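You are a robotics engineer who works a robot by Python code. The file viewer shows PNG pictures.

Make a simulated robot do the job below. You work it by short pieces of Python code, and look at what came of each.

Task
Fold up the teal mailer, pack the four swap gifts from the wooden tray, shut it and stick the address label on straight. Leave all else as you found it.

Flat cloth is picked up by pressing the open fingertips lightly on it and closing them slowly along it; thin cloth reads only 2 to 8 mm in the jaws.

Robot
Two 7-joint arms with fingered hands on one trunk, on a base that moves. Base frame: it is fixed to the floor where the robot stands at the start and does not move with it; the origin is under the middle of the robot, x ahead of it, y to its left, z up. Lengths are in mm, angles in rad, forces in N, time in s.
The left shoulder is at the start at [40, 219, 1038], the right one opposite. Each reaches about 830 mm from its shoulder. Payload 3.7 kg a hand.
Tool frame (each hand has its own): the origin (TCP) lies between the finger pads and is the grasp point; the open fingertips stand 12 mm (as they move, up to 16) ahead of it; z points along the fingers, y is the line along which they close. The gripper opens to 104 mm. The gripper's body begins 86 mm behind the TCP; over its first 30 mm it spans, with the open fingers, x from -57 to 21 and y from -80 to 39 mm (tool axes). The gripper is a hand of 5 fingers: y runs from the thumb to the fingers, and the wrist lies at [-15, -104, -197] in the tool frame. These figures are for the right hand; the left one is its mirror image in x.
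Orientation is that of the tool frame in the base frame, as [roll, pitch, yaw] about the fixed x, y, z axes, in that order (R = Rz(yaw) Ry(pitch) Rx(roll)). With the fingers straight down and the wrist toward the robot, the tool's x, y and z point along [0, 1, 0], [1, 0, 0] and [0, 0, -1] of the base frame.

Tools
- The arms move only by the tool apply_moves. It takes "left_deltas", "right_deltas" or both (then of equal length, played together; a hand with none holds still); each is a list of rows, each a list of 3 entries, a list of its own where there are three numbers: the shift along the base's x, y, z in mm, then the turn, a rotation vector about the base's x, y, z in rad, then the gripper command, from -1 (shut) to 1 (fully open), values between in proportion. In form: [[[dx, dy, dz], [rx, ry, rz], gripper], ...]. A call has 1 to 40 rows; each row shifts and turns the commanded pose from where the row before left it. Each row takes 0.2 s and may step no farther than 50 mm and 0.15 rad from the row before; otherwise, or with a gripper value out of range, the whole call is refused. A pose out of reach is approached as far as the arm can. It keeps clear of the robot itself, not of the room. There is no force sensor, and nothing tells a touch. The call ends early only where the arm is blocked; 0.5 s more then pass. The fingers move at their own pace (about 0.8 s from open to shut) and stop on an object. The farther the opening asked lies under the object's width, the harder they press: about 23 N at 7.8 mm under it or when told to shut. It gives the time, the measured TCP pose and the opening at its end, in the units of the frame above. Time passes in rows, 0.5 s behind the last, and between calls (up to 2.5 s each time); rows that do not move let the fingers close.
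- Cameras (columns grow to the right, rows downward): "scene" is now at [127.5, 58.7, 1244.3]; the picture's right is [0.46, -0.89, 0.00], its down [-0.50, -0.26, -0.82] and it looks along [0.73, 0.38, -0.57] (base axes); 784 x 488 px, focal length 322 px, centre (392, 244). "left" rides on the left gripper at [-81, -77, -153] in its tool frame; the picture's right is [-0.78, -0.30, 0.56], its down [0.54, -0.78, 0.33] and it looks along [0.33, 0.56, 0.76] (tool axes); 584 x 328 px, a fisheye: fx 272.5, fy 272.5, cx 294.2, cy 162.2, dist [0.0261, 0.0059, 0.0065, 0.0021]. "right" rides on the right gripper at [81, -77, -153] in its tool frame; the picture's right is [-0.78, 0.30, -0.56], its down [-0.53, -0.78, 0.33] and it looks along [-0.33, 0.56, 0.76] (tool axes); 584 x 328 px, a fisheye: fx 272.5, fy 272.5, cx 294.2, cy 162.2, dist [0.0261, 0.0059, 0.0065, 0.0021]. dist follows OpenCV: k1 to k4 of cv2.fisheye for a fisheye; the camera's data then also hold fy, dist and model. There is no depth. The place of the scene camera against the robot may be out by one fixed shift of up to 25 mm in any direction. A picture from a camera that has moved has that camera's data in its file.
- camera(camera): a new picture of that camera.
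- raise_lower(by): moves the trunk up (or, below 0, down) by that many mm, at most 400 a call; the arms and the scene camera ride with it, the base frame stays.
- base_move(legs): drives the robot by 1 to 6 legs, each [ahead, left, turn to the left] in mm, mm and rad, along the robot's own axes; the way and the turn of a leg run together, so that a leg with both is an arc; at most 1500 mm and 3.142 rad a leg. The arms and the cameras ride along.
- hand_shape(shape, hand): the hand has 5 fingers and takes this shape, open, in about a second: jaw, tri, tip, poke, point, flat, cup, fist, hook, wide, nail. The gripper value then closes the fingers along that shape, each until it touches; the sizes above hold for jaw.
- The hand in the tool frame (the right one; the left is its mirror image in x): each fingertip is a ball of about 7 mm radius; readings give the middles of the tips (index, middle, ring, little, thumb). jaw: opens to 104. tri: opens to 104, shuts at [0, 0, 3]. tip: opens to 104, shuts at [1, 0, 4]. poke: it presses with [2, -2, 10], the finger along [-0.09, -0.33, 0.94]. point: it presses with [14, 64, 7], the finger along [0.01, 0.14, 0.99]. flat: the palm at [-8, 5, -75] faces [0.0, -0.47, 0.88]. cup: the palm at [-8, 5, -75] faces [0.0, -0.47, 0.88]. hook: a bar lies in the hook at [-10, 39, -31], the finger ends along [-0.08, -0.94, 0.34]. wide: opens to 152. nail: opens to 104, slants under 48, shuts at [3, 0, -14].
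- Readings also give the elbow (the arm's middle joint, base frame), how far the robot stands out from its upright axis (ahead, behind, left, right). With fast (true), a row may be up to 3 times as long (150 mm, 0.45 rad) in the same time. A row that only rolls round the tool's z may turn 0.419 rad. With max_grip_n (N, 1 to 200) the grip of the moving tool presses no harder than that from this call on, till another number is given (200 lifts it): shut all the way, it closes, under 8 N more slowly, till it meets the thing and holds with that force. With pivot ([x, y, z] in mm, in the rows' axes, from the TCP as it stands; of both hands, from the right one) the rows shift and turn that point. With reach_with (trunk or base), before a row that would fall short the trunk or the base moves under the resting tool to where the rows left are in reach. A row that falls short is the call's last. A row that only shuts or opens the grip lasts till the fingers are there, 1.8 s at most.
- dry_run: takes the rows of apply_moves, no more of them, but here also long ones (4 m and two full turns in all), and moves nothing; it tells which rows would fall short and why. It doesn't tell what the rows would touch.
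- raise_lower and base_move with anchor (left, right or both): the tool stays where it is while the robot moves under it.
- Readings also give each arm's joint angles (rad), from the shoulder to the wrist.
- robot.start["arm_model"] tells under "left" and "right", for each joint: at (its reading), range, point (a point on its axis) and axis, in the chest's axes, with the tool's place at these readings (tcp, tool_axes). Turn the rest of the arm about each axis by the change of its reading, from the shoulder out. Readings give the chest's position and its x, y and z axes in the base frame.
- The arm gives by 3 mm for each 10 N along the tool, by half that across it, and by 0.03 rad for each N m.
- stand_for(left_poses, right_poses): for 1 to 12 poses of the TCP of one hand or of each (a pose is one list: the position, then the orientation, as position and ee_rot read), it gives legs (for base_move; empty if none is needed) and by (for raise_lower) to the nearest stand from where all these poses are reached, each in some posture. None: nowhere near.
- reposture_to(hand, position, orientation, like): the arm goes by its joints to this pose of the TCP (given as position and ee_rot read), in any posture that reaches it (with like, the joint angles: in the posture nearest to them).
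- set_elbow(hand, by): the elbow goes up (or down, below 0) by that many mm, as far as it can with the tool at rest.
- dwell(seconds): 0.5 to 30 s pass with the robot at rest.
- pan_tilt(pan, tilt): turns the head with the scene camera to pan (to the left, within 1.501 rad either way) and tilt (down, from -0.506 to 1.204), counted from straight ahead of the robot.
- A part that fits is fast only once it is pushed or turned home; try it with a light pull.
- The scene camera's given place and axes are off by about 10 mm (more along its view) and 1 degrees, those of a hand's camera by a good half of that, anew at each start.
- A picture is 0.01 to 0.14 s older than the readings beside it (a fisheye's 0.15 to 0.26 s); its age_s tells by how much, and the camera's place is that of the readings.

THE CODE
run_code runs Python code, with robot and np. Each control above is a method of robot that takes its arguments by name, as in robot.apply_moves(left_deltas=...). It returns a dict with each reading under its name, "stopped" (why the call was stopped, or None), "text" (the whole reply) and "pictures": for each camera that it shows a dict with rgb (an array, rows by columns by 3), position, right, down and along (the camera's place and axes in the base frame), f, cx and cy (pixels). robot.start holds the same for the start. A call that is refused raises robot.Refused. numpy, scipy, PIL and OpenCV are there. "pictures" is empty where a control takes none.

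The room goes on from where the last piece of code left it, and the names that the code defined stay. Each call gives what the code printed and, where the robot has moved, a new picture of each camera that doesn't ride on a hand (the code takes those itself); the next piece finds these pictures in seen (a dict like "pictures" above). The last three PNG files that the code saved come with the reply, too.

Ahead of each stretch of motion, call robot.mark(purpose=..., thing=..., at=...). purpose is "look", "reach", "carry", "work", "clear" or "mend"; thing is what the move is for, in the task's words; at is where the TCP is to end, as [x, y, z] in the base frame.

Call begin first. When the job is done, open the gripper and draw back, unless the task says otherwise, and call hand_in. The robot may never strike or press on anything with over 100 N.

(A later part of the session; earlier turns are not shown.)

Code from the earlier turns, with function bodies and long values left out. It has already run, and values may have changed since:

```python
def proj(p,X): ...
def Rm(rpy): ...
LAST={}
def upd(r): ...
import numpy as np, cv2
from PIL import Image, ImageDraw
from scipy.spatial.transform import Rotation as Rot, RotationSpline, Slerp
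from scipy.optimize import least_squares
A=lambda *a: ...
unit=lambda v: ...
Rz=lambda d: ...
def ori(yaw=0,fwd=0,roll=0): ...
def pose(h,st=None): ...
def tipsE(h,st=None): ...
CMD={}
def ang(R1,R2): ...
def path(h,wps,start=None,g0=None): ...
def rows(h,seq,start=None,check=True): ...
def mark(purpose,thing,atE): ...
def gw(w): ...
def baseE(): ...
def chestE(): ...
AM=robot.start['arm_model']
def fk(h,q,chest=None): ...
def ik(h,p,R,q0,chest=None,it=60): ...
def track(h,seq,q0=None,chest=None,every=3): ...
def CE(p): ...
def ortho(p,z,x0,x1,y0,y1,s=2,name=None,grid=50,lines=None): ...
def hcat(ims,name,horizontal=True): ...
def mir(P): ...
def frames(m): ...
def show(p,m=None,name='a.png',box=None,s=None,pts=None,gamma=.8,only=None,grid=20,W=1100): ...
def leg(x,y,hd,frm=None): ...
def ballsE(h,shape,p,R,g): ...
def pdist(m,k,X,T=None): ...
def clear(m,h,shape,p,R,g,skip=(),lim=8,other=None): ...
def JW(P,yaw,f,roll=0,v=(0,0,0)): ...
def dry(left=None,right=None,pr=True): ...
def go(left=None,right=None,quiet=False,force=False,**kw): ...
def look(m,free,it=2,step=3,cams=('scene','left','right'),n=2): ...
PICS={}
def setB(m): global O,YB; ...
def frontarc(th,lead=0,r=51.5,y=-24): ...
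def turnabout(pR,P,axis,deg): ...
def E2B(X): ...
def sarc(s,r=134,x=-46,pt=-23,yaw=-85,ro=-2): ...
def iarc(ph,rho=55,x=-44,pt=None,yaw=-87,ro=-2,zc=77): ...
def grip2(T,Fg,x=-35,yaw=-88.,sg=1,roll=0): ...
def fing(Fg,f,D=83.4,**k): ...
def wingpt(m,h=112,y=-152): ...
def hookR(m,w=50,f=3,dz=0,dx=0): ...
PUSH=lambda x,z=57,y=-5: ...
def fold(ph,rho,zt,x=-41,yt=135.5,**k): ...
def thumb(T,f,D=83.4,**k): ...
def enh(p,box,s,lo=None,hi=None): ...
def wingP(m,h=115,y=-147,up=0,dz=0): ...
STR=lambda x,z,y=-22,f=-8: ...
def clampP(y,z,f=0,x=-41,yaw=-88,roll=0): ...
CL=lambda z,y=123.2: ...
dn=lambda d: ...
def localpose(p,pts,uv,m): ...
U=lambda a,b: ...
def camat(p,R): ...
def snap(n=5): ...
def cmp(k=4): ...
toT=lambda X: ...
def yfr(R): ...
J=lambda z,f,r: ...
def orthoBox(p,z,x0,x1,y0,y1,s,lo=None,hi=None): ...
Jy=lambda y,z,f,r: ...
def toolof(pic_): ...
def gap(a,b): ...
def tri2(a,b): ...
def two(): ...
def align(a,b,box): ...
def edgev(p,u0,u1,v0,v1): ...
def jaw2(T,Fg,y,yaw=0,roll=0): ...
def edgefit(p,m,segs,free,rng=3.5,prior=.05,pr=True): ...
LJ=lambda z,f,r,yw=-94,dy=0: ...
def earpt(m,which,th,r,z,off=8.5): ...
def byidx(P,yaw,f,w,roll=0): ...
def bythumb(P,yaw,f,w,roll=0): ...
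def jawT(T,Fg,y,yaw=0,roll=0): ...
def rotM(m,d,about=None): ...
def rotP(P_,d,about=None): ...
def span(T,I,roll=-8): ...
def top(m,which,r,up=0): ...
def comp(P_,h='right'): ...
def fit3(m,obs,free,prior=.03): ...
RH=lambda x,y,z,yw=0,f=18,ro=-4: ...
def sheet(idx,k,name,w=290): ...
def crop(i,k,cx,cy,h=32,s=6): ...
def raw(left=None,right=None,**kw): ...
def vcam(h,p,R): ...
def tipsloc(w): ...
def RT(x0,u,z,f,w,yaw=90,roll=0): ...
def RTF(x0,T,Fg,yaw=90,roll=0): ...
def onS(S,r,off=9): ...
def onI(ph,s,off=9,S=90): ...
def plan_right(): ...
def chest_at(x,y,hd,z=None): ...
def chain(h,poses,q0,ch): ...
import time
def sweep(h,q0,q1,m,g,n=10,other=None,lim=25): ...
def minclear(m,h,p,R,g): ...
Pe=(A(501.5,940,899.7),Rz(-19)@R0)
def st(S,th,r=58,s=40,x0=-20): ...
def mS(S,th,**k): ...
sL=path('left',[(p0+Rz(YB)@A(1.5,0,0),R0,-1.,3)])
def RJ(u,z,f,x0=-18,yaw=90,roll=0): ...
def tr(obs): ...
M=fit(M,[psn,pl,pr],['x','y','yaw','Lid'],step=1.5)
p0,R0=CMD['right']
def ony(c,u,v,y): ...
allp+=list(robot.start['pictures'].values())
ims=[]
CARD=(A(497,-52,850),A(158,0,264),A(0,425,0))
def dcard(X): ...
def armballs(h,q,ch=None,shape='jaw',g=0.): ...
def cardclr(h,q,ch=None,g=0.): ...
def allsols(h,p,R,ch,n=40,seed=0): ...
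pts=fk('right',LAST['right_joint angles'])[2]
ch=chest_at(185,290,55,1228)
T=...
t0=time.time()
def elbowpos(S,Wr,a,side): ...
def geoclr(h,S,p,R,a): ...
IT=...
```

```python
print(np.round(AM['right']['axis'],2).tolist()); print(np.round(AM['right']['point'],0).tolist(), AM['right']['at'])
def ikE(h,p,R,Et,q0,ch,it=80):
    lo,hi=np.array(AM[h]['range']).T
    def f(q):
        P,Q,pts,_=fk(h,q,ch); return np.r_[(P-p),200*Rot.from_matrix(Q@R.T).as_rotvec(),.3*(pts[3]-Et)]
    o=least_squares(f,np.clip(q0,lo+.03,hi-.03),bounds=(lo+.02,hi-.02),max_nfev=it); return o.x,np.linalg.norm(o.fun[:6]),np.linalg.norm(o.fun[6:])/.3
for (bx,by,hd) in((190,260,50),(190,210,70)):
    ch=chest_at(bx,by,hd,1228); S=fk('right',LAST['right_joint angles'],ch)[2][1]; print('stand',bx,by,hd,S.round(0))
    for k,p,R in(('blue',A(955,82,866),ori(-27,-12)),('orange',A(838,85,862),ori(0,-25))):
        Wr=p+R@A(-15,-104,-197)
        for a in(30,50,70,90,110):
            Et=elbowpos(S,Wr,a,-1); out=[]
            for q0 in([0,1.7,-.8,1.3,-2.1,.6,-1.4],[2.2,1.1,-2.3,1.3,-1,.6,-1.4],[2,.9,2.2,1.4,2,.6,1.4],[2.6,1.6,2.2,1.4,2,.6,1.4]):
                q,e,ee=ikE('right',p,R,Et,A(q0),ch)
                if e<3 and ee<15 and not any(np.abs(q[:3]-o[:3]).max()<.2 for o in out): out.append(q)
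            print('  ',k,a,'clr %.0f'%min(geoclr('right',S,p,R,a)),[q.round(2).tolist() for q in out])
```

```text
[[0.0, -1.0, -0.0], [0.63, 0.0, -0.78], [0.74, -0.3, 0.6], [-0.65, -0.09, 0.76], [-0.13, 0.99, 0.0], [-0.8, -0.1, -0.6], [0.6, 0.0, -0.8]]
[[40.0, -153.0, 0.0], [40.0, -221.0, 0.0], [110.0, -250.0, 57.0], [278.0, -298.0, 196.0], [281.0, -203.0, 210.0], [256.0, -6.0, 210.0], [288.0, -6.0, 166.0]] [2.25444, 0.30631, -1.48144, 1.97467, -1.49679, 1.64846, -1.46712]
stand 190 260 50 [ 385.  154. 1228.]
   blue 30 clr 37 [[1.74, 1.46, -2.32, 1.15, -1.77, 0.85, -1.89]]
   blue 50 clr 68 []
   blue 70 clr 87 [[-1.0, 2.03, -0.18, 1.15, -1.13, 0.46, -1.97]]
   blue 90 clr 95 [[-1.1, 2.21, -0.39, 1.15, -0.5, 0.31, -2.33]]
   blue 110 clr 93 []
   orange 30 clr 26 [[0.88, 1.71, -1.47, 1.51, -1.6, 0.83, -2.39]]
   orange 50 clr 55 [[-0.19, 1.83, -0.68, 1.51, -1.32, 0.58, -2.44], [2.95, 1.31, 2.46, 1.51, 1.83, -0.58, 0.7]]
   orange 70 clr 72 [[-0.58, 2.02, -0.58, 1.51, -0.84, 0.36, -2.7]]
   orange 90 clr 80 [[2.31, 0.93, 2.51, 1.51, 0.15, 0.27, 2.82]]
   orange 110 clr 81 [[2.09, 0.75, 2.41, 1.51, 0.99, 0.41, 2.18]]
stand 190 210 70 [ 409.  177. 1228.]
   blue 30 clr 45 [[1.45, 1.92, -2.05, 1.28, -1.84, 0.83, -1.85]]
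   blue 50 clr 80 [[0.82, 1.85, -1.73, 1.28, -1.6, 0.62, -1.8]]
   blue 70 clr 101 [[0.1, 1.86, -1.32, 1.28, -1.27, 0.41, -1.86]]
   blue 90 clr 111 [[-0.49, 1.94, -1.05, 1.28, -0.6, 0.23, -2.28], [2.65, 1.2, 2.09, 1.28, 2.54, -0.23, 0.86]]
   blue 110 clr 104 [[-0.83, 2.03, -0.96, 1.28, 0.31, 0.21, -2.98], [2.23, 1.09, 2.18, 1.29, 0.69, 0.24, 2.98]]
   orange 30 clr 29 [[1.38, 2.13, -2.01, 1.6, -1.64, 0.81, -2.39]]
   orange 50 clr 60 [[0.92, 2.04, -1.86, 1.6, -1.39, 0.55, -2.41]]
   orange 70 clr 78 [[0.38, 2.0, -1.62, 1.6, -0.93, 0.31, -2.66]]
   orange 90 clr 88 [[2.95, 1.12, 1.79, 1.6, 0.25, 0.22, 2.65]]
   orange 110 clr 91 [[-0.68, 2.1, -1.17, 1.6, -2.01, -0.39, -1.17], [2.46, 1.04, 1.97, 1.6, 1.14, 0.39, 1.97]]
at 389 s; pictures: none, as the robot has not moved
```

```python
Mp=dict(M,x=600,y=795,yaw=17)
def boxclr(m,X,r,pans=('Lid','T','Wl','Wr','F','B','Sl','Sr')):
    T=frames(m); return min((pdist(m,k,X,T)[0]-r).min() for k in pans)
def sweepclr(h,q0,q1,ch,m,n=12,load=0):
    o=[]
    for t in np.linspace(0,1,n+1):
        q=A(q0)+(A(q1)-A(q0))*t; X,r=armballs(h,q,ch); p,R=fk(h,q,ch)[:2]
        if load: X=np.vstack([X,p]); r=np.r_[r,load]
        o.append(((dcard(X)-r).min(),boxclr(m,X,r),(X[:,2]-r).min()-850,p,np.degrees(np.arccos(-R[2,2]))))
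    return [round(min(a[i] for a in o)) for i in range(3)],'tilt %.0f'%max(a[4] for a in o),[a[3].round(0).tolist() for a in o[3:-1:3]]
def cfg(p,R,a,ch,seed,h='right'):
    S=fk(h,seed,ch)[2][1]; Wr=p+R@A(-15 if h=='right' else 15,-104,-197); Et=elbowpos(S,Wr,a,-1 if h=='right' else 1)
    if Et is None: return None
    q,e,ee=ikE(h,p,R,Et,A(seed),ch); return q if e<3 else None
seedT=[.8,1.85,-1.75,1.3,1.55,-.6,1.2]; seedB=[1.5,.6,-1.6,1.3,1.2,-1.3,.9]
for stand in((192,295,70),(192,300,85),(190,330,60)):
    ch=chest_at(*stand,1228); print('== stand',stand,fk('right',seedT,ch)[2][1].round(0))
    setB(Mp); pb=JW((-15,-10,150),8,0); qb=cfg(*pb,30,ch,seedB); qb0,_=ik('right',*JW((-5,-10,15),4,0),qb,ch)
    print('box',qb.round(2).tolist(),qb0.round(2).tolist(),'card',round(cardclr('right',qb,ch)),round(cardclr('right',qb0,ch)))
    for k,p,yws in(('washi',A(945,170,866),(0,)),('blue',A(955,82,866),(-27,)),('orange',A(838,85,862),(0,180,-90)),('yellow',A(750,30,866),(-90,-135,180))):
        for yw in yws:
            R=ori(yw,0); sd=A(seedT); sd[6]=(.7-np.radians(yw)+np.pi)%(2*np.pi)-np.pi
            q=cfg(p,R,62,ch,sd)
            if q is None: print(k,yw,'unreachable'); continue
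            qh=q.copy()
            for dz in(50,100,150): qh,e=ik('right',p+A(0,0,dz),R,qh,ch)
            print(k,yw,'clr %.0f'%cardclr('right',q,ch),q.round(2).tolist(),'hover',qh.round(2).tolist(),sweepclr('right',qh,qb,ch,Mp,load=85))
setB(M)
```

```text
== stand (192, 295, 70) [ 411.  262. 1228.]
box [1.9, 0.46, -2.17, 1.52, 1.24, -1.31, 1.91] [1.62, 0.37, -2.25, 1.32, 1.11, -1.17, 2.07] card 138 108
code258:9: RuntimeWarning: invalid value encountered in arccos
  o.append(((dcard(X)-r).min(),boxclr(m,X,r),(X[:,2]-r).min()-850,p,np.degrees(np.arccos(-R[2,2]))))
washi 0 clr 70 [0.66, 1.94, -1.78, 1.51, 0.57, -0.24, 1.99] hover [-0.01, 2.32, -1.43, 1.65, 1.01, 0.08, 1.87] ([1, -49, -194], 'tilt nan', [[869.0, 237.0, 820.0], [756.0, 452.0, 741.0], [653.0, 659.0, 819.0]])
blue -27 clr 68 [0.82, 1.94, -1.94, 1.38, 1.02, -0.41, 1.86] hover [0.66, 2.26, -1.57, 1.53, 1.47, -0.59, 1.34] ([29, -68, -125], 'tilt nan', [[884.0, 274.0, 846.0], [784.0, 493.0, 813.0], [680.0, 668.0, 879.0]])
orange 0 clr -4 [0.99, 2.23, -2.19, 1.8, -0.1, -0.3, 2.39] hover [0.53, 2.53, -1.81, 1.95, 0.06, -0.05, 2.42] ([10, -63, -137], 'tilt nan', [[853.0, 242.0, 855.0], [806.0, 468.0, 798.0], [709.0, 671.0, 862.0]])
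orange 180 unreachable
orange -90 clr 65 [0.52, 1.92, -1.64, 1.61, 1.49, -1.03, 2.63] hover [0.55, 2.28, -1.41, 1.77, 1.61, -1.28, 2.4] ([18, -68, -117], 'tilt nan', [[796.0, 241.0, 861.0], [734.0, 448.0, 818.0], [663.0, 639.0, 875.0]])
yellow -90 clr 5 [0.83, 2.14, -2.01, 1.91, 1.2, -1.01, 2.78] hover [0.68, 2.53, -1.63, 2.06, 1.47, -1.18, 2.44] ([14, -85, -113], 'tilt nan', [[752.0, 192.0, 870.0], [726.0, 407.0, 822.0], [672.0, 616.0, 874.0]])
yellow -135 clr 52 [0.83, 2.03, -1.98, 1.58, 1.89, -1.17, 2.9] hover [0.75, 2.37, -1.61, 1.72, 1.91, -1.52, 2.81] ([30, -85, -103], 'tilt nan', [[759.0, 196.0, 876.0], [735.0, 411.0, 832.0], [679.0, 619.0, 883.0]])
yellow 180 unreachable
== stand (192, 300, 85) [ 412.  325. 1228.]
box [2.09, 0.83, -2.38, 1.81, 1.19, -1.35, 2.05] [1.75, 0.73, -2.42, 1.62, 1.04, -1.18, 2.27] card 146 130
washi 0 unreachable
blue -27 clr 57 [1.22, 2.24, -2.39, 1.26, 1.18, -0.31, 1.59] hover [0.82, 2.45, -2.0, 1.42, 1.76, -0.41, 1.05] ([38, -79, -141], 'tilt nan', [[861.0, 298.0, 830.0], [745.0, 510.0, 797.0], [653.0, 670.0, 866.0]])
orange 0 clr -10 [1.19, 2.55, -2.45, 1.65, 2.62, 0.15, -0.43] hover [0.51, 2.55, -2.31, 1.8, 1.44, 0.36, 1.13] ([6, -60, -184], 'tilt nan', [[753.0, 241.0, 808.0], [666.0, 446.0, 751.0], [616.0, 636.0, 821.0]])
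orange 180 unreachable
orange -90 clr 56 [1.07, 2.21, -2.25, 1.55, 1.43, -0.98, 2.5] hover [0.8, 2.5, -1.84, 1.7, 1.6, -1.17, 2.26] ([28, -60, -116], 'tilt nan', [[793.0, 263.0, 858.0], [726.0, 468.0, 819.0], [655.0, 649.0, 876.0]])
yellow -90 clr -2 [1.11, 2.47, -2.36, 1.81, 1.17, -0.94, 2.62] hover [0.37, 2.55, -2.13, 1.95, 1.77, -0.58, 2.26] ([0, -86, -167], 'tilt nan', [[685.0, 168.0, 835.0], [638.0, 373.0, 768.0], [613.0, 594.0, 822.0]])
yellow -135 clr 41 [1.17, 2.33, -2.37, 1.46, 1.84, -1.18, 2.75] hover [0.77, 2.54, -2.02, 1.61, 2.02, -1.32, 2.58] ([28, -82, -126], 'tilt nan', [[734.0, 195.0, 861.0], [703.0, 406.0, 809.0], [657.0, 616.0, 862.0]])
yellow 180 unreachable
== stand (190, 330, 60) [ 400.  259. 1228.]
box [1.87, 0.31, -2.12, 1.49, 1.24, -1.3, 1.88] [1.6, 0.21, -2.22, 1.29, 1.1, -1.16, 2.03] card 141 107
washi 0 clr 66 [0.11, 1.85, -1.21, 1.46, 0.67, -0.22, 1.89] hover [-0.27, 2.34, -1.15, 1.61, 1.04, 0.13, 1.9] ([-20, -45, -206], 'tilt nan', [[871.0, 185.0, 827.0], [757.0, 422.0, 729.0], [649.0, 658.0, 814.0]])
blue -27 clr 64 [0.31, 1.82, -1.42, 1.33, 1.09, -0.41, 1.79] hover [0.33, 2.16, -1.27, 1.48, 1.57, -0.53, 1.31] ([2, -74, -151], 'tilt nan', [[865.0, 245.0, 825.0], [759.0, 481.0, 787.0], [660.0, 668.0, 865.0]])
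orange 0 clr -5 [0.81, 2.07, -1.97, 1.76, -0.07, -0.29, 2.38] hover [0.39, 2.43, -1.59, 1.92, 0.15, -0.04, 2.35] ([-2, -69, -139], 'tilt nan', [[847.0, 232.0, 851.0], [798.0, 467.0, 796.0], [701.0, 675.0, 865.0]])
orange 180 unreachable
orange -90 clr 61 [-0.04, 1.87, -1.05, 1.57, 1.52, -1.03, 2.59] hover [0.09, 2.25, -1.08, 1.72, 1.77, -1.12, 2.35] ([-7, -67, -152], 'tilt nan', [[770.0, 197.0, 840.0], [700.0, 420.0, 783.0], [637.0, 631.0, 850.0]])
yellow -90 clr 4 [0.56, 2.01, -1.69, 1.88, 1.24, -1.0, 2.76] hover [0.56, 2.4, -1.43, 2.02, 1.49, -1.19, 2.43] ([7, -78, -114], 'tilt nan', [[746.0, 195.0, 865.0], [718.0, 417.0, 821.0], [665.0, 625.0, 878.0]])
yellow -135 clr 48 [0.47, 1.9, -1.58, 1.53, 1.91, -1.19, 2.88] hover [0.51, 2.24, -1.37, 1.68, 1.96, -1.48, 2.78] ([14, -79, -118], 'tilt nan', [[741.0, 190.0, 861.0], [713.0, 412.0, 817.0], [663.0, 622.0, 876.0]])
yellow 180 unreachable
at 389 s; pictures: none, as the robot has not moved
```

```python
def sweepclr(h,q0,q1,ch,m,n=12,load=0):
    o=[]
    for t in np.linspace(0,1,n+1):
        q=A(q0)+(A(q1)-A(q0))*t; X,r=armballs(h,q,ch); p,R=fk(h,q,ch)[:2]
        if load: X=np.vstack([X,p]); r=np.r_[r,load]
        o.append(((dcard(X)-r).min(),boxclr(m,X,r),(X[:,2]-r).min()-850,p,np.degrees(np.arccos(np.clip(-R[2,2],-1,1)))))
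    return [round(min(a[i] for a in o)) for i in range(3)],'tilt %.0f'%max(a[4] for a in o),[a[3].round(0).tolist() for a in o[3:-1:3]]
def best(p,R,ch,h='left',mm=.15):
    b=None
    for sg in(-1,):
      for a in(20,32,44,56,68):
        yw=np.degrees(np.arctan2(R[1,1],R[0,1]))
        for q7 in(-1.5,1.5):
            q=cfg(p,R,a,ch,[1.9,.9,-2.2,1.3,1.5*(-sg),.7*sg,q7],h)
            if q is None: continue
            lo,hi=np.array(AM[h]['range']).T; m=np.minimum(q-lo,hi-q).min(); c=cardclr(h,q,ch)
            if m>mm and(b is None or c>b[0]): b=(c,m,q,a)
    return b
t0=time.time()
for stand in((192,220,-50),(192,255,-62),(192,290,-75),(192,180,-62)):
    ch=chest_at(*stand,1228); print('== stand',stand,fk('left',seedT,ch)[2][1].round(0))
    for k,p,yws in(('washi',A(945,170,866),(0,-45)),('blue',A(955,82,866),(-27,)),('orange',A(838,85,862),(0,180,-90)),('yellow',A(750,30,866),(-90,-135,180))):
        for yw in yws:
            b=best(p,ori(yw,0),ch)
            print('  ',k,yw,None if b is None else ('clr %.0f m %.2f'%b[:2],b[2].round(2).tolist(),b[3],fk('left',b[2],ch)[2][3].round(0).tolist()))
print(time.time()-t0,LAST['stands out'])
```

```text
== stand (192, 220, -50) [ 388.  330. 1229.]
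   washi 0 ('clr 52 m 0.29', [1.64, 1.09, -2.27, 1.34, 0.96, -0.78, 1.59], 32, [701.0, 384.0, 1228.0])
   washi -45 ('clr 50 m 0.34', [1.59, 1.19, -2.22, 1.2, 1.84, -0.34, 0.01], 32, [694.0, 416.0, 1220.0])
   blue -27 ('clr 40 m 0.38', [1.55, 0.93, -2.18, 1.09, 1.28, -0.5, 0.93], 32, [705.0, 335.0, 1213.0])
   orange 0 ('clr 17 m 0.24', [1.69, 0.91, -2.33, 1.63, 0.84, -1.04, 1.99], 32, [706.0, 330.0, 1239.0])
   orange 180 None
   orange -90 ('clr 47 m 0.32', [1.6, 1.08, -2.24, 1.27, 2.54, -0.52, -1.15], 32, [702.0, 381.0, 1222.0])
   yellow -90 ('clr 34 m 0.22', [1.71, 1.01, -2.34, 1.59, 2.03, -0.3, -0.5], 32, [704.0, 360.0, 1241.0])
   yellow -135 ('clr 43 m 0.22', [1.57, 0.84, -2.2, 1.16, 2.65, -0.94, -1.72], 32, [705.0, 306.0, 1217.0])
   yellow 180 ('clr 24 m 0.21', [1.52, 0.51, -2.35, 0.7, -0.43, 1.5, 0.74], 44, [680.0, 207.0, 1200.0])
== stand (192, 255, -62) [ 406.  322. 1229.]
   washi 0 ('clr 33 m 0.88', [1.2, 1.4, -1.69, 1.44, 0.82, -0.92, 1.54], 20, [711.0, 409.0, 1201.0])
   washi -45 ('clr 40 m 1.09', [0.58, 1.48, -1.05, 1.31, 1.5, -0.46, 0.18], 20, [699.0, 442.0, 1196.0])
   blue -27 ('clr 48 m 0.33', [1.6, 1.19, -2.23, 1.22, 1.14, -0.52, 1.08], 32, [724.0, 343.0, 1221.0])
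   orange 0 ('clr 21 m 0.59', [1.44, 1.23, -1.97, 1.71, 0.73, -1.19, 1.92], 20, [722.0, 354.0, 1205.0])
   orange 180 None
   orange -90 ('clr 53 m 0.21', [1.72, 1.33, -2.36, 1.38, 2.47, -0.47, -1.09], 32, [718.0, 388.0, 1228.0])
   yellow -90 ('clr 34 m 0.64', [1.41, 1.33, -1.93, 1.68, 1.63, -0.43, -0.24], 20, [717.0, 386.0, 1207.0])
   yellow -135 ('clr 50 m 0.24', [1.62, 1.09, -2.25, 1.28, 2.62, -0.87, -1.68], 32, [724.0, 312.0, 1225.0])
   yellow 180 ('clr 44 m 0.17', [1.59, 0.78, -2.39, 0.89, -0.44, 1.39, 0.79], 44, [706.0, 216.0, 1218.0])
== stand (192, 290, -75) [ 416.  307. 1229.]
   washi 0 ('clr 92 m 0.44', [-0.71, 1.99, -0.43, 1.51, 0.92, -0.47, 2.16], 68, [723.0, 294.0, 1309.0])
   washi -45 ('clr 75 m 0.84', [0.53, 1.73, -1.35, 1.37, 1.85, -0.18, 0.13], 44, [718.0, 402.0, 1258.0])
   blue -27 ('clr 28 m 1.08', [0.41, 1.49, -0.88, 1.3, 1.01, -0.64, 1.02], 20, [727.0, 363.0, 1196.0])
   orange 0 ('clr 25 m 0.73', [1.03, 1.49, -1.56, 1.78, 0.7, -1.2, 1.94], 20, [730.0, 354.0, 1206.0])
   orange 180 ('clr 11 m 0.23', [1.33, 1.04, -2.17, 0.49, 2.63, -1.66, -2.59], 44, [716.0, 215.0, 1177.0])
   orange -90 ('clr 55 m 0.42', [0.75, 1.63, -1.4, 1.45, 2.44, -0.45, -1.08], 32, [723.0, 388.0, 1231.0])
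   yellow -90 ('clr 35 m 0.68', [-0.48, 1.68, -0.19, 1.75, 1.72, -0.25, -0.22], 32, [729.0, 361.0, 1247.0])
   yellow -135 ('clr 53 m 0.16', [1.77, 1.37, -2.4, 1.37, 2.59, -0.84, -1.67], 32, [734.0, 313.0, 1230.0])
   yellow 180 ('clr 38 m 0.37', [1.51, 1.12, -2.14, 1.02, 2.49, -1.39, -2.24], 32, [725.0, 235.0, 1208.0])
== stand (192, 180, -62) [ 406.  247. 1229.]
   washi 0 ('clr 55 m 0.64', [-0.51, 1.64, -0.14, 1.53, 0.83, -0.74, 1.6], 32, [698.0, 373.0, 1237.0])
   washi -45 ('clr 71 m 0.51', [-0.24, 1.7, -0.57, 1.34, 2.35, -0.2, -0.47], 44, [696.0, 376.0, 1255.0])
   blue -27 ('clr 54 m 0.17', [1.76, 1.39, -2.4, 1.35, 1.1, -0.46, 1.03], 32, [714.0, 329.0, 1228.0])
   orange 0 ('clr 14 m 0.65', [1.25, 1.46, -1.8, 1.86, 0.64, -1.15, 1.88], 20, [706.0, 352.0, 1208.0])
   orange 180 ('clr 27 m 0.28', [1.46, 0.98, -2.28, 0.67, -0.57, 1.6, 0.52], 44, [720.0, 205.0, 1195.0])
   orange -90 ('clr 27 m 0.67', [-0.37, 1.5, -0.12, 1.46, 2.19, -0.62, -1.05], 20, [689.0, 389.0, 1199.0])
   yellow -90 ('clr 22 m 0.71', [0.36, 1.54, -0.89, 1.8, 1.69, -0.44, -0.42], 20, [695.0, 379.0, 1210.0])
   yellow -135 ('clr 57 m 0.16', [1.77, 1.3, -2.4, 1.45, 2.56, -0.87, -1.74], 32, [719.0, 303.0, 1234.0])
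   yellow 180 ('clr 45 m 0.36', [1.58, 1.07, -2.21, 1.17, -0.71, 1.37, 0.87], 32, [724.0, 227.0, 1218.0])
31.027722597122192 [533.0, 340.0, 392.0, 529.0]
at 389 s; pictures: none, as the robot has not moved
```

```python
setB(M); bx,by,bh=baseE()
def RF(x,y,z,b=None):
    b=baseE() if b is None else b; return A(b[0],b[1],0)+Rz(b[2])@A(x,y,z)
c=E2B(CMD['right'][0]); print(c)
Rpark=(RF(380,-300,1060),ori(bh+25,48))
sR=path('right',[(*RJ(-c[1]+3,62,4,c[0]-6,91),gw(30),2),(*RJ(-c[1]+10,112,12,c[0]-35,86),gw(34),2),(*RJ(-c[1]+50,150,25,c[0]-90,72),gw(40),3),(*Rpark,gw(45),4)])
for s in sR[:7]: print(E2B(s[0]).round(0),clear(M,'right','jaw',*s,other=('left','jaw',*CMD['left'],-1),lim=7))
rows('right',sR); track('right',sR)
Mp=dict(M,x=600,y=800,yaw=6)
p0,R0=CMD['left']; setB(Mp); Pe=JW((-83.5,29,47),-2,-13); setB(M)
print(yfr(R0),E2B(p0),Pe[0])
Rm=Slerp([0,1],Rot.from_matrix([R0,Pe[1]]))
sL=path('left',[(p0+A(2,-1,5),R0,-1.,2),(A(522,895,899.3),Rm(.45).as_matrix(),-1.,6),(*Pe,-1.,8)])
rows('left',sL); track('left',sL,every=4); print(dry(left=sL),dry(right=sR))
```

```text
[ -14.1 -119.2   18. ]
[ -16. -120.   39.] ['Sr-thumb 6']
[ -20. -122.   62.] []
[ -32. -124.   89.] []
[ -49. -129.  112.] []
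[ -68. -142.  126.] []
[ -89. -158.  138.] []
[-104. -169.  150.] []
Traceback (most recent call last):
  File "code260", line 8, in <module>
    rows('right',sR); track('right',sR)
    ~~~~^^^^^^^^^^^^
AssertionError: ('right', 7, np.float64(20.825706130514796), np.float64(0.15030799925027008))
at 389 s; pictures: none, as the robot has not moved
```

```python
def auto(h,wps,v=34,om=.11,start=None,g0=None):
    "wps: (pos,R,grip[,min rows]); rows chosen from distance and turn"
    p,R=start or CMD[h]; W=[]
    for w in wps:
        q=p if w[0] is None else A(w[0]); Q=R if w[1] is None else w[1]
        W.append([q,Q,w[2],max(int(np.ceil(max(np.linalg.norm(q-p)/v,ang(Q,R)/om))),w[3] if len(w)>3 else 1)]); p,R=q,Q
    for k in range(20):
        s=path(h,[tuple(w) for w in W],start=start,g0=g0); P=[(start or CMD[h])[0]]+[a[0] for a in s]; d=np.linalg.norm(np.diff(P,axis=0),axis=1)
        if d.max()<=48: return s
        W[int(np.searchsorted(np.cumsum([w[3] for w in W]),d.argmax(),side='right'))][3]+=1
    return s
sR=auto('right',[(*RJ(-c[1]+3,62,4,c[0]-6,91),gw(30),2),(*RJ(-c[1]+10,112,12,c[0]-35,86),gw(34),2),(*RJ(-c[1]+50,150,25,c[0]-90,72),gw(40)),(*Rpark,gw(45))])
rows('right',sR); track('right',sR)
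Mp=dict(M,x=600,y=800,yaw=6)
p0,R0=CMD['left']; setB(Mp); Pe=JW((-83.5,29,47),-2,-13); setB(M)
print(yfr(R0),E2B(p0),Pe[0])
Rm=Slerp([0,1],Rot.from_matrix([R0,Pe[1]]))
sL=path('left',[(p0+A(2,-1,5),R0,-1.,2),(A(522,895,899.3),Rm(.45).as_matrix(),-1.,6),(*Pe,-1.,8)])
rows('left',sL); track('left',sL,every=4); print(dry(left=sL),dry(right=sR),len(sR))
```

```text
2 [443. 789. 941.] elb [ 115.  535. 1150.] wr [ 369.  680. 1122.] q [1.47, 1.07, -1.6, 1.97, -1.38, 0.73, 2.74] margin 0.26 j7 
5 [390. 798. 985.] elb [  28.  525. 1150.] wr [ 275.  684. 1139.] q [1.34, 1.35, -1.43, 2.3, -1.59, 0.57, 2.98] margin 0.02 j7 ERR 0.06
8 [ 352.  794. 1012.] elb [ 11. 665. 906.] wr [ 203.  682. 1128.] q [0.04, 0.58, 0.28, 2.49, -1.9, 1.37, 2.98] margin 0.02 j4 ERR 0.10
9 [ 345.  780. 1021.] elb [-14. 674. 904.] wr [ 185.  668. 1119.] q [-0.06, 0.57, 0.39, 2.49, -1.89, 1.29, 2.97] margin 0.02 j4 ERR 0.18
10 [ 339.  758. 1031.] elb [-41. 681. 906.] wr [ 165.  654. 1114.] q [-0.16, 0.57, 0.52, 2.49, -1.85, 1.2, 2.94] margin 0.02 j4 ERR 0.20
11 [ 335.  730. 1041.] elb [-59. 690. 907.] wr [ 145.  642. 1113.] q [-0.23, 0.55, 0.64, 2.49, -1.8, 1.12, 2.89] margin 0.02 j4 ERR 0.16
12 [ 332.  696. 1050.] elb [-66. 699. 905.] wr [ 128.  634. 1115.] q [-0.26, 0.52, 0.73, 2.49, -1.74, 1.07, 2.84] margin 0.02 j4 ERR 0.07
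13 [ 331.  660. 1060.] elb [-66. 704. 902.] wr [ 118.  619. 1114.] q [-0.26, 0.5, 0.8, 2.46, -1.7, 1.03, 2.78] margin 0.05 j4 
[-21.6 -16.    0. ] [-77.5  29.7  41.2] [513.9 820.1 899. ]
3 [513. 928. 899.] elb [ 486. 1267. 1113.] wr [ 494.  974. 1117.] q [1.38, 0.39, -1.49, 1.7, 1.14, -1.32, 0.74] margin 0.69 j6 
7 [522. 895. 899.] elb [ 484. 1227. 1112.] wr [ 486.  933. 1117.] q [1.38, 0.27, -1.49, 1.6, 1.04, -1.42, 1.1] margin 0.59 j6 
11 [521. 861. 899.] elb [ 475. 1180. 1111.] wr [ 471.  887. 1116.] q [1.38, 0.12, -1.49, 1.47, 0.98, -1.54, 1.41] margin 0.47 j6 
15 [514. 820. 899.] elb [ 455. 1124. 1110.] wr [ 456.  831. 1115.] q [1.38, -0.07, -1.49, 1.26, 0.94, -1.65, 1.68] margin 0.33 j2 
dry: ['every row is in reach']
dry: ['right hand would fall short: row 9, 10, 11 (row 9: joint 4 at its end (1 is at the shoulder); short by 6.0 mm and 0.035 rad; another posture of the arm reaches the last pose; with reach_with the robot looks for a place from which the rows are in reach)']
True False 14
at 389 s; pictures: scene
```

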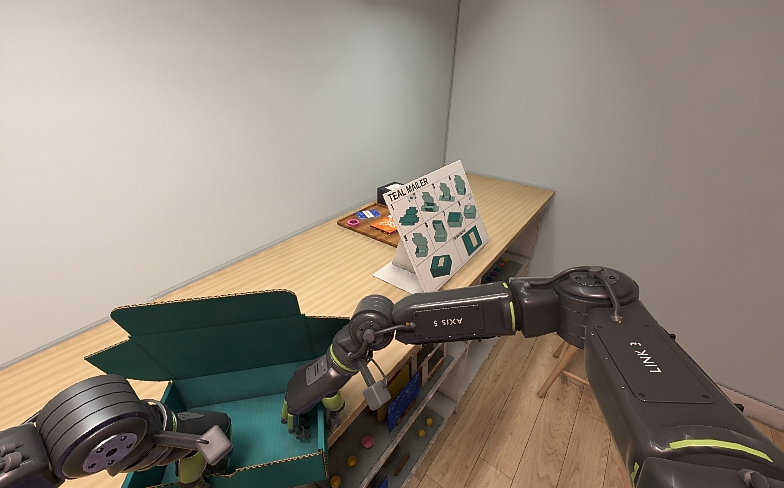

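```python
def jpath(h,q0,q1,g0,g1,ch=None,v=38,om=.12,end=None):
    P=[fk(h,A(q0)+(A(q1)-A(q0))*t,ch)[:2] for t in np.linspace(0,1,41)]
    s=np.r_[0,np.cumsum([max(np.linalg.norm(a[0]-b[0])/v,ang(a[1],b[1])/om) for a,b in zip(P,P[1:])])]; n=int(np.ceil(s[-1]))
    ts=np.interp(np.arange(1,n+1)*s[-1]/n,s,np.linspace(0,1,41))
    return [(*fk(h,A(q0)+(A(q1)-A(q0))*t,ch)[:2],g0+(g1-g0)*t) for t in ts]
s1=auto('right',[(*RJ(-c[1]+3,62,5,c[0]-6,91),gw(30),2),(*RJ(-c[1]+14,112,16,c[0]-25,90),gw(34),2)])
q=track('right',s1,every=4)
for qp in([.1,.45,-.25,1.9,-.5,.6,1.5],[0,.35,-.1,1.9,-.3,.6,1.3],[-.1,.4,-.1,2.0,-.4,.7,1.5]):
    p,R,pts,_=fk('right',qp); print(p.round(0),yfr(R).round(0),pts[3].round(0))
qpark=[0,.4,-.1,1.95,-.4,.6,1.4]
s2=jpath('right',q,qpark,gw(34),gw(45)); sR=s1+s2
for s in sR[2::2]: print(s[0].round(0),clear(M,'right','jaw',*s,other=('left','jaw',*CMD['left'],-1),lim=15))
rows('right',sR); track('right',sR); print(dry(right=sR),len(sR))
```

```text
3 [433. 786. 964.] elb [  83.  528. 1145.] wr [ 346.  657. 1125.] q [1.41, 1.17, -1.52, 2.01, -1.2, 0.67, 2.54] margin 0.46 j7 
[ 476.  851. 1041.] [11. 76. 74.] [ 42. 701. 884.]
[ 470.  791. 1054.] [-34.  72. 109.] [ 24. 735. 869.]
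[ 421.  832. 1050.] [-17.  72. 104.] [ -9. 730. 875.]
[446. 784. 938.] ['Sr-thumb 14', 'Pr-index 12', 'Ir-index 11']
[436. 820. 969.] []
[439. 880. 987.] ['HANDS index-camera 9']
[ 440.  923. 1014.] ['HANDS index-camera -17']
[ 444.  942. 1044.] ['HANDS index-camera -9']
[ 451.  935. 1069.] ['HANDS middle-wrist -5']
[ 460.  906. 1082.] ['HANDS thumb-camera 9']
[ 464.  860. 1080.] []
[ 460.  804. 1061.] ['Lid-little 15']
2 [446. 784. 938.] elb [ 110.  534. 1143.] wr [ 370.  667. 1113.] q [1.42, 1.09, -1.57, 1.93, -1.29, 0.72, 2.59] margin 0.41 j7 
5 [438. 851. 977.] elb [ 112.  536. 1126.] wr [ 363.  688. 1110.] q [1.31, 1.07, -1.45, 2.0, -1.01, 0.61, 2.32] margin 0.51 j4 
8 [ 440.  923. 1014.] elb [ 134.  553. 1077.] wr [ 374.  721. 1085.] q [1.07, 0.94, -1.23, 1.99, -0.7, 0.55, 1.96] margin 0.53 j4 
11 [ 447.  942. 1058.] elb [ 124.  579. 1012.] wr [ 372.  731. 1054.] q [0.75, 0.83, -0.93, 1.97, -0.44, 0.54, 1.64] margin 0.54 j4 
14 [ 460.  906. 1082.] elb [ 87. 617. 949.] wr [ 354.  721. 1013.] q [0.42, 0.72, -0.61, 1.96, -0.25, 0.55, 1.39] margin 0.55 j4 
17 [ 464.  833. 1072.] elb [ 34. 667. 903.] wr [319. 701. 964.] q [0.12, 0.58, -0.3, 1.95, -0.13, 0.56, 1.2] margin 0.56 j4 
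18 [ 460.  804. 1061.] elb [ 14. 686. 893.] wr [303. 693. 947.] q [0.02, 0.53, -0.21, 1.95, -0.1, 0.56, 1.15] margin 0.56 j4 
dry: ['right hand would fall short: row 11 (row 11: the arm would meet the other arm; short by 7.0 mm and 0.052 rad; another posture of the arm reaches the last pose; with reach_with the robot looks for a place from which the rows are in reach)']
False 19
at 389 s; pictures: scene
```

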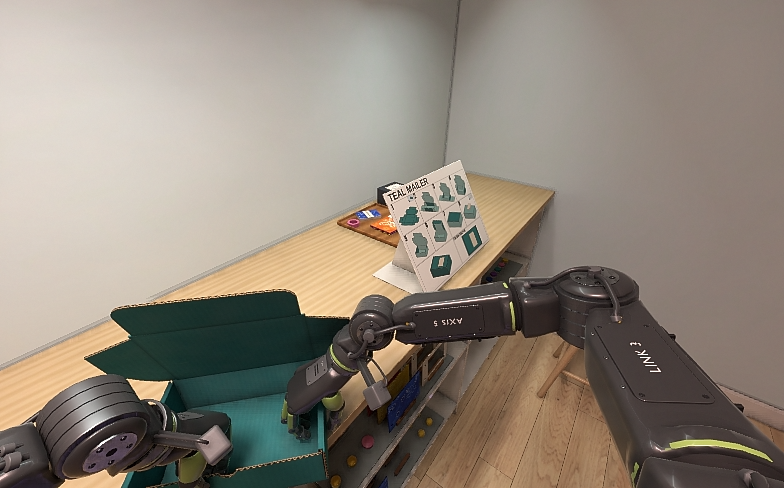

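```python
for P,yw,f in(((420,-380,1010),35,55),((440,-400,1000),45,50),((400,-420,980),30,60),((450,-360,1020),40,65)):
    Rpark=(RF(*P),ori(bh+yw,f))
    sR=auto('right',[(*RJ(-c[1]+3,62,5,c[0]-6,91),gw(30),2),(*RJ(-c[1]+16,112,16,c[0]-22,89),gw(34),2),(*Rpark,gw(45))])
    print(P,yw,f,len(sR),[clear(M,'right','jaw',*s,lim=10) for s in sR[2:7]]); track('right',sR,every=5); print(dry(right=sR,pr=False))
```

```text
(420, -380, 1010) 35 55 13 [[], [], [], [], []]
4 [423. 780. 973.] elb [  53.  525. 1148.] wr [ 317.  651. 1122.] q [1.39, 1.27, -1.52, 2.09, -1.23, 0.56, 2.58] margin 0.42 j4 
9 [ 373.  683. 1005.] elb [ -86.  550. 1170.] wr [ 193.  576. 1081.] q [1.37, 1.72, -1.71, 2.17, 0.12, 0.32, 1.15] margin 0.34 j4 
12 [ 344.  571. 1010.] elb [-120.  567. 1160.] wr [ 136.  493. 1037.] q [1.55, 1.84, -2.0, 1.91, 0.53, 0.67, 0.78] margin 0.56 j3 
True
(440, -400, 1000) 45 50 13 [[], [], [], [], []]
4 [424. 779. 972.] elb [  57.  526. 1147.] wr [ 322.  649. 1122.] q [1.38, 1.26, -1.51, 2.07, -1.2, 0.58, 2.54] margin 0.44 j4 
9 [380. 671. 996.] elb [ -63.  541. 1172.] wr [ 218.  545. 1085.] q [1.14, 1.65, -1.45, 2.03, -0.1, 0.49, 1.39] margin 0.49 j4 
12 [ 357.  546. 1000.] elb [ -73.  544. 1173.] wr [ 169.  434. 1047.] q [1.16, 1.68, -1.61, 1.64, 0.34, 0.88, 1.03] margin 0.87 j4 
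True
(400, -420, 980) 30 60 14 [[], [], [], [], []]
4 [423. 780. 967.] elb [  52.  526. 1146.] wr [ 315.  652. 1117.] q [1.38, 1.27, -1.53, 2.1, -1.24, 0.54, 2.57] margin 0.42 j4 
9 [364. 689. 978.] elb [ -86.  550. 1169.] wr [ 181.  585. 1054.] q [1.34, 1.72, -1.8, 2.19, 0.41, 0.32, 0.77] margin 0.32 j4 
13 [312. 539. 980.] elb [-120.  567. 1165.] wr [ 97. 479. 988.] q [1.46, 1.83, -2.11, 1.81, 0.77, 0.89, 0.52] margin 0.46 j3 
True
(450, -360, 1020) 40 65 13 [[], [], [], [], []]
4 [426. 780. 975.] elb [  53.  526. 1146.] wr [ 318.  649. 1121.] q [1.37, 1.27, -1.51, 2.08, -1.19, 0.55, 2.52] margin 0.43 j4 
9 [ 391.  688. 1013.] elb [ -61.  540. 1172.] wr [ 211.  565. 1065.] q [1.0, 1.64, -1.39, 2.09, 0.45, 0.46, 0.82] margin 0.43 j4 
12 [ 379.  581. 1020.] elb [ -62.  541. 1169.] wr [ 177.  484. 1009.] q [0.98, 1.64, -1.56, 1.78, 0.82, 0.93, 0.56] margin 0.74 j4 
True
at 389 s; pictures: scene
```

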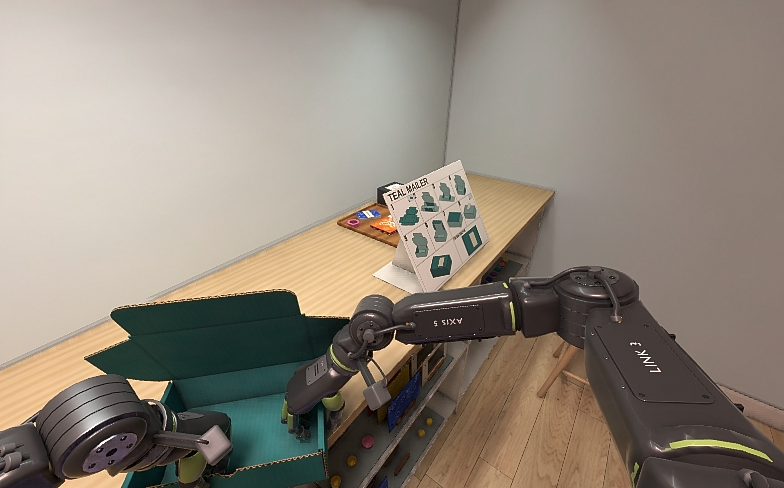

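```python
Rpark=(RF(450,-360,1020),ori(bh+40,65))
sR=auto('right',[(*RJ(-c[1]+3,62,5,c[0]-6,91),gw(30),2),(*RJ(-c[1]+16,112,16,c[0]-22,89),gw(34),2),(*Rpark,gw(45))])
mark('clear','teal mailer',Rpark[0]); go(right=sR)
mark('carry','teal mailer',Pe[0]); go(left=sL)
upd(robot.pan_tilt(pan=-0.1,tilt=0.75))
M=look(Mp,['x','y','yaw','Lid'],step=4,cams=('scene','left')); setB(M)
show(PICS['scene'],M,'a.png'); show(PICS['left'],M,'b.png'); print(E2B(tipsE('left')).round(0),yfr(pose('left')[1]))
```

```text
right at [ 379.8  581.2 1021.2] err [1.2 0.4 1.2] rot err [0.1 0.2 0.2] w 44.9 elbow [ -62.  542. 1171.] q [0.91, 1.64, -1.48, 1.78, 0.82, 0.93, 0.56]
left at [513.2 820.2 898.7] err [-0.8  0.1 -0.3] rot err [-0.1 -0.1  0.1] w 2.5 elbow [ 453. 1128. 1107.] q [1.36, -0.07, -1.47, 1.26, 0.92, -1.66, 1.67]
{'x': 592.0, 'y': 808.5, 'yaw': 13.2, 'Lid': 19.3}
a.png box (289, 107, 512, 355) s 3.5
b.png box (0, 0, 495, 307) s 2.2
[[-72.  24.  43.]
 [-71.  39.  46.]
 [-70.  55.  49.]
 [-61.  71.  58.]
 [-83.  31.  47.]] [ -9.3 -12.9   0. ]
at 397 s; pictures: scene, a.png, b.png
```

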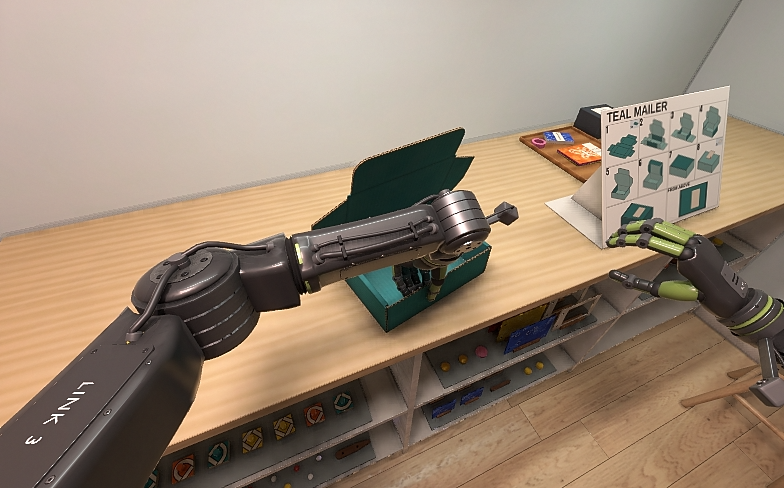

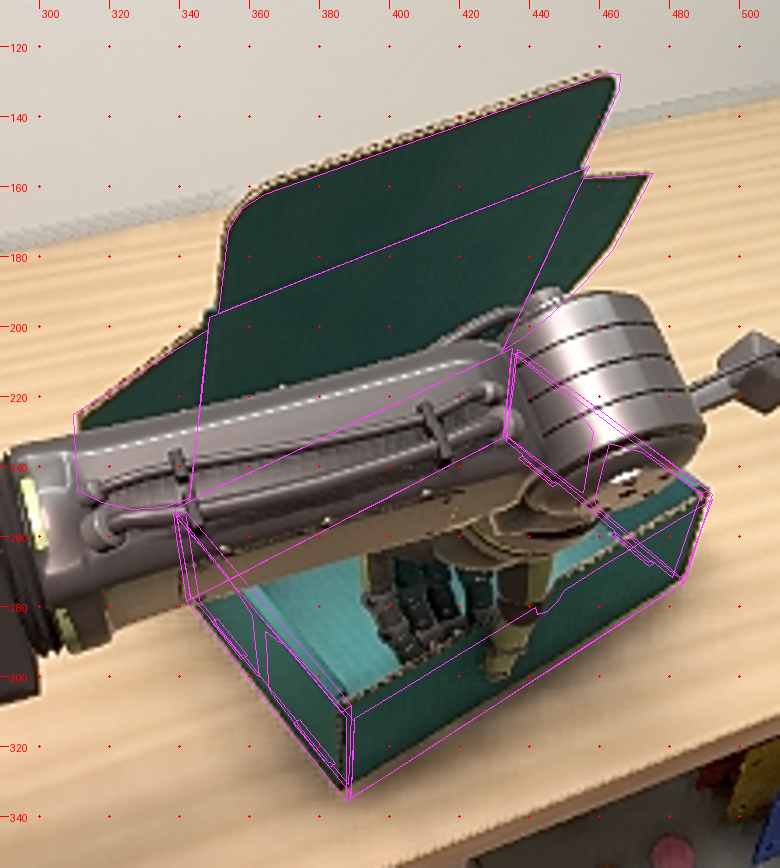

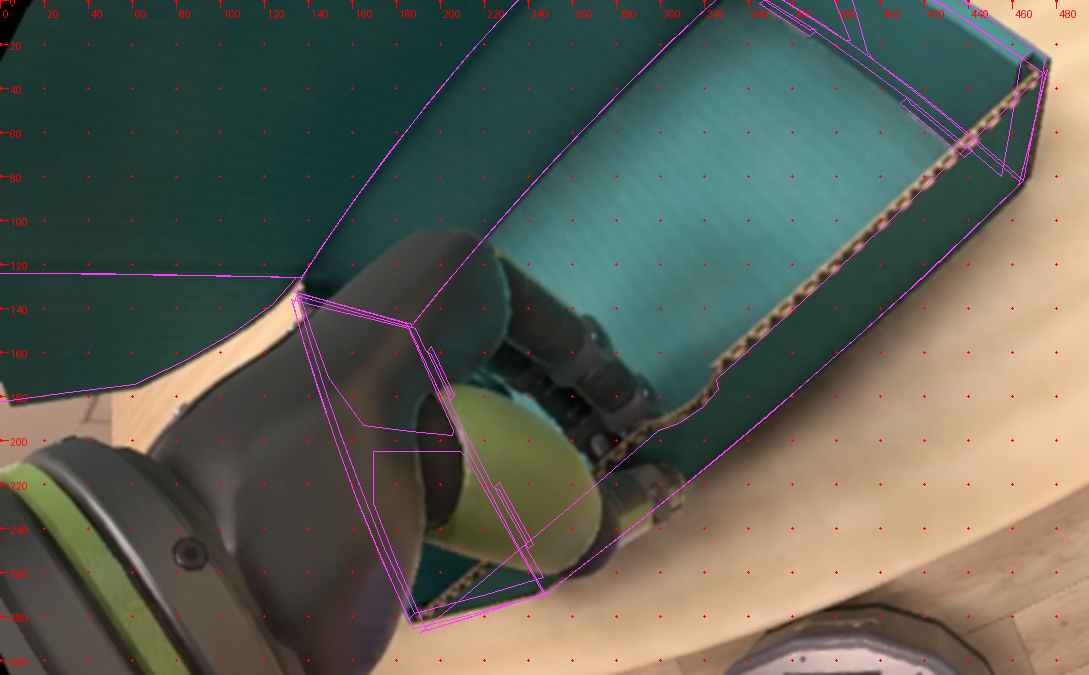

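```python
print(leg(130,430,-46),leg(192,240,-58,frm=(130,430,-46)))
def arcpts(b,l,n=8):
    out=[]
    for t in np.linspace(0,1,n+1)[1:]:
        a=l[2]*t; V=np.eye(2)*t if abs(l[2])<1e-6 else A([[np.sin(a),-(1-np.cos(a))],[1-np.cos(a),np.sin(a)]])/l[2]
        d=Rz(b[2])[:2,:2]@V@A(l[:2]); out.append((b[0]+d[0],b[1]+d[1],b[2]+np.degrees(a)))
    return out
print(np.round(arcpts(baseE(),leg(130,430,-46)),0).tolist())
print(np.round(arcpts(baseE(),leg(192,240,-58)),0).tolist())
chP=chest_at(192,240,-58,1228); chN=chest_at(*baseE(),1228)
for qt in([1.9,.25,-1.6,1.7,1.1,-1.2,1.5],[1.8,.3,-1.5,1.8,1.1,-1.0,1.4],[1.85,.3,-1.5,1.6,1.2,-1.1,1.3]):
    p,R,pts,_=fk('left',qt,chP); setB(dict(M,x=0,y=0,yaw=0)); print(p.round(0),yfr(R).round(0),pts[3].round(0),pts[5].round(0),round(cardclr('left',qt,chP)),fk('left',qt,chN)[0].round(0)); setB(M)
```

```text
[396.69029301395796, -506.25332098640195, -0.48485145591739154] [188.23690750932786, -68.24367448787163, -0.20943951023931956]
[[89.0, 987.0, -22.0], [109.0, 909.0, -25.0], [125.0, 830.0, -29.0], [135.0, 751.0, -32.0], [141.0, 671.0, -36.0], [142.0, 590.0, -39.0], [139.0, 510.0, -43.0], [130.0, 430.0, -46.0]]
[[111.0, 968.0, -23.0], [149.0, 869.0, -28.0], [179.0, 767.0, -33.0], [200.0, 663.0, -38.0], [212.0, 557.0, -43.0], [214.0, 451.0, -48.0], [208.0, 345.0, -53.0], [192.0, 240.0, -58.0]]
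[ 398. -247. 1172.] [-66.  11. -12.] [ 609.  103. 1329.] [ 395.  -97. 1338.] 151 [ 534.  821. 1172.]
[ 337. -231. 1178.] [-80.  13. -22.] [ 625.  108. 1300.] [ 399.  -77. 1328.] 124 [ 477.  795. 1178.]
[ 410. -263. 1199.] [-71.  10. -18.] [ 623.  111. 1315.] [ 437. -111. 1361.] 137 [ 553.  816. 1199.]
at 397 s; pictures: none, as the robot has not moved
```

```python
def sim(h,seq,q0,ch=None,m=None,every=3,load=0,pr=True):
    q=A(q0); lo,hi=np.array(AM[h]['range']).T; worst=[999,999]
    for i,(p,R,g) in enumerate(seq):
        q,e=ik(h,p,R,q,ch); X,r=armballs(h,q,ch,g=g)
        if load: X=np.vstack([X,p]); r=np.r_[r,load]
        d=dcard(X)-r; cb=boxclr(m,X,r) if m else 999; worst=[min(worst[0],d.min()),min(worst[1],cb)]; mg=np.minimum(q-lo,hi-q)
        if pr and(i%every==every-1 or i==len(seq)-1 or e>.01):
            print(i,p.round(0),'elb',fk(h,q,ch)[2][3].round(0),'q',q.round(2).tolist(),'m %.2f j%d'%(mg.min(),mg.argmin()+1),'card %.0f@%d box %.0f'%(d.min(),d.argmin(),cb),'ERR %.2f'%e if e>.01 else '')
    if pr: print('worst card %.0f box %.0f'%tuple(worst))
    return q,worst
p0,R0=CMD['left']; st0=(p0+A(0,0,60),R0)
Ptr=(A(545,815,1200),ori(-25,8,-12))
sUp=auto('left',[(A(500,818,1060),ori(-5,-6,-3),gw(40)),(A(505,816,1150),ori(-16,3,-8),gw(50)),(*Ptr,gw(60))],start=st0,g0=gw(30))
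qtr,_=sim('left',sUp,LAST['left_joint angles'],chN,M)
stP=fk('left',qtr,chP)[:2]; print(stP[0].round(0))
OV=(A(845,110,1090),ori(-30,0)); 
sIn=auto('left',[(A(640,-90,1210),ori(-50,10,-6),gw(70)),(A(800,50,1175),ori(-36,4),gw(80)),(*OV,gw(90))],start=stP,g0=gw(60))
qov,_=sim('left',sIn,qtr,chP,M)
for k,p,yw in(('washi',A(945,170,866),0),('blue',A(955,82,866),-27),('orange',A(838,85,862),0),('orange',A(838,85,862),-90),('yellow',A(750,30,866),-130)):
    s=auto('left',[(p+A(0,0,90),ori(yw,0),1),(p,ori(yw,0),1)],start=OV,g0=1); print(k,yw,end=' '); sim('left',s,qov,chP,M,every=99)
```

```text
2 [ 500.  818. 1060.] elb [ 465. 1136. 1218.] q [1.53, -0.03, -1.39, 1.47, 0.95, -1.75, 1.63] m 0.26 j6 card 425@98 box 49 
5 [ 505.  816. 1150.] elb [ 473. 1162. 1257.] q [1.64, 0.06, -1.3, 1.6, 0.95, -1.69, 1.5] m 0.32 j6 card 438@18 box 46 
7 [ 545.  815. 1200.] elb [ 480. 1192. 1265.] q [1.67, 0.15, -1.21, 1.56, 0.97, -1.51, 1.26] m 0.50 j6 card 430@18 box 51 
worst card 388 box 40
[ 403. -259. 1200.]
2 [ 486. -204. 1207.] elb [ 650.  127. 1263.] q [1.66, 0.4, -1.17, 1.76, 1.01, -1.59, 1.26] m 0.42 j6 card 87@8 box 397 
5 [ 565. -148. 1210.] elb [ 690.  192. 1258.] q [1.65, 0.64, -1.14, 1.89, 1.04, -1.63, 1.21] m 0.38 j6 card 78@7 box 386 
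8 [ 640.  -90. 1210.] elb [ 713.  263. 1251.] q [1.63, 0.87, -1.1, 1.98, 1.07, -1.62, 1.13] m 0.38 j6 card 71@6 box 352 
11 [ 716.  -28. 1203.] elb [ 719.  328. 1245.] q [1.61, 1.08, -1.07, 1.95, 1.13, -1.62, 1.01] m 0.39 j6 card 66@6 box 307 
14 [ 783.   32. 1183.] elb [ 713.  382. 1238.] q [1.57, 1.25, -1.08, 1.9, 1.14, -1.58, 0.89] m 0.42 j6 card 61@6 box 260 
17 [ 826.   82. 1142.] elb [ 701.  427. 1232.] q [1.48, 1.4, -1.11, 1.88, 1.15, -1.48, 0.85] m 0.52 j6 card 62@6 box 220 
19 [ 845.  110. 1090.] elb [ 690.  454. 1229.] q [1.38, 1.49, -1.18, 1.87, 1.13, -1.34, 0.87] m 0.64 j4 card 68@6 box 197 
worst card 61 box 197
washi 0 8 [945. 170. 866.] elb [ 702.  414. 1183.] q [1.03, 1.33, -1.45, 1.42, 0.79, -0.96, 1.46] m 1.04 j6 card 19@7 box 202 
worst card 19 box 191
blue -27 8 [955.  82. 866.] elb [ 708.  368. 1161.] q [1.05, 1.17, -1.36, 1.19, 0.99, -0.73, 0.84] m 1.16 j4 card -4@7 box 235 
worst card -4 box 204
orange 0 7 [838.  85. 862.] elb [ 707.  374. 1161.] q [1.03, 1.18, -1.43, 1.7, 0.64, -1.29, 1.76] m 0.72 j6 card -5@7 box 229 
worst card -5 box 202
orange -90 12 [838.  85. 862.] elb [ 702.  412. 1177.] q [0.98, 1.31, -1.39, 1.36, 2.03, -0.65, -0.86] m 0.83 j5 card 13@7 box 202 
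worst card 13 box 190
yellow -130 18 [750.  30. 866.] elb [ 707.  354. 1149.] q [1.01, 1.11, -1.29, 1.31, 2.05, -1.05, -1.34] m 0.81 j5 card -15@7 box 244 
worst card -15 box 197
at 397 s; pictures: none, as the robot has not moved
```

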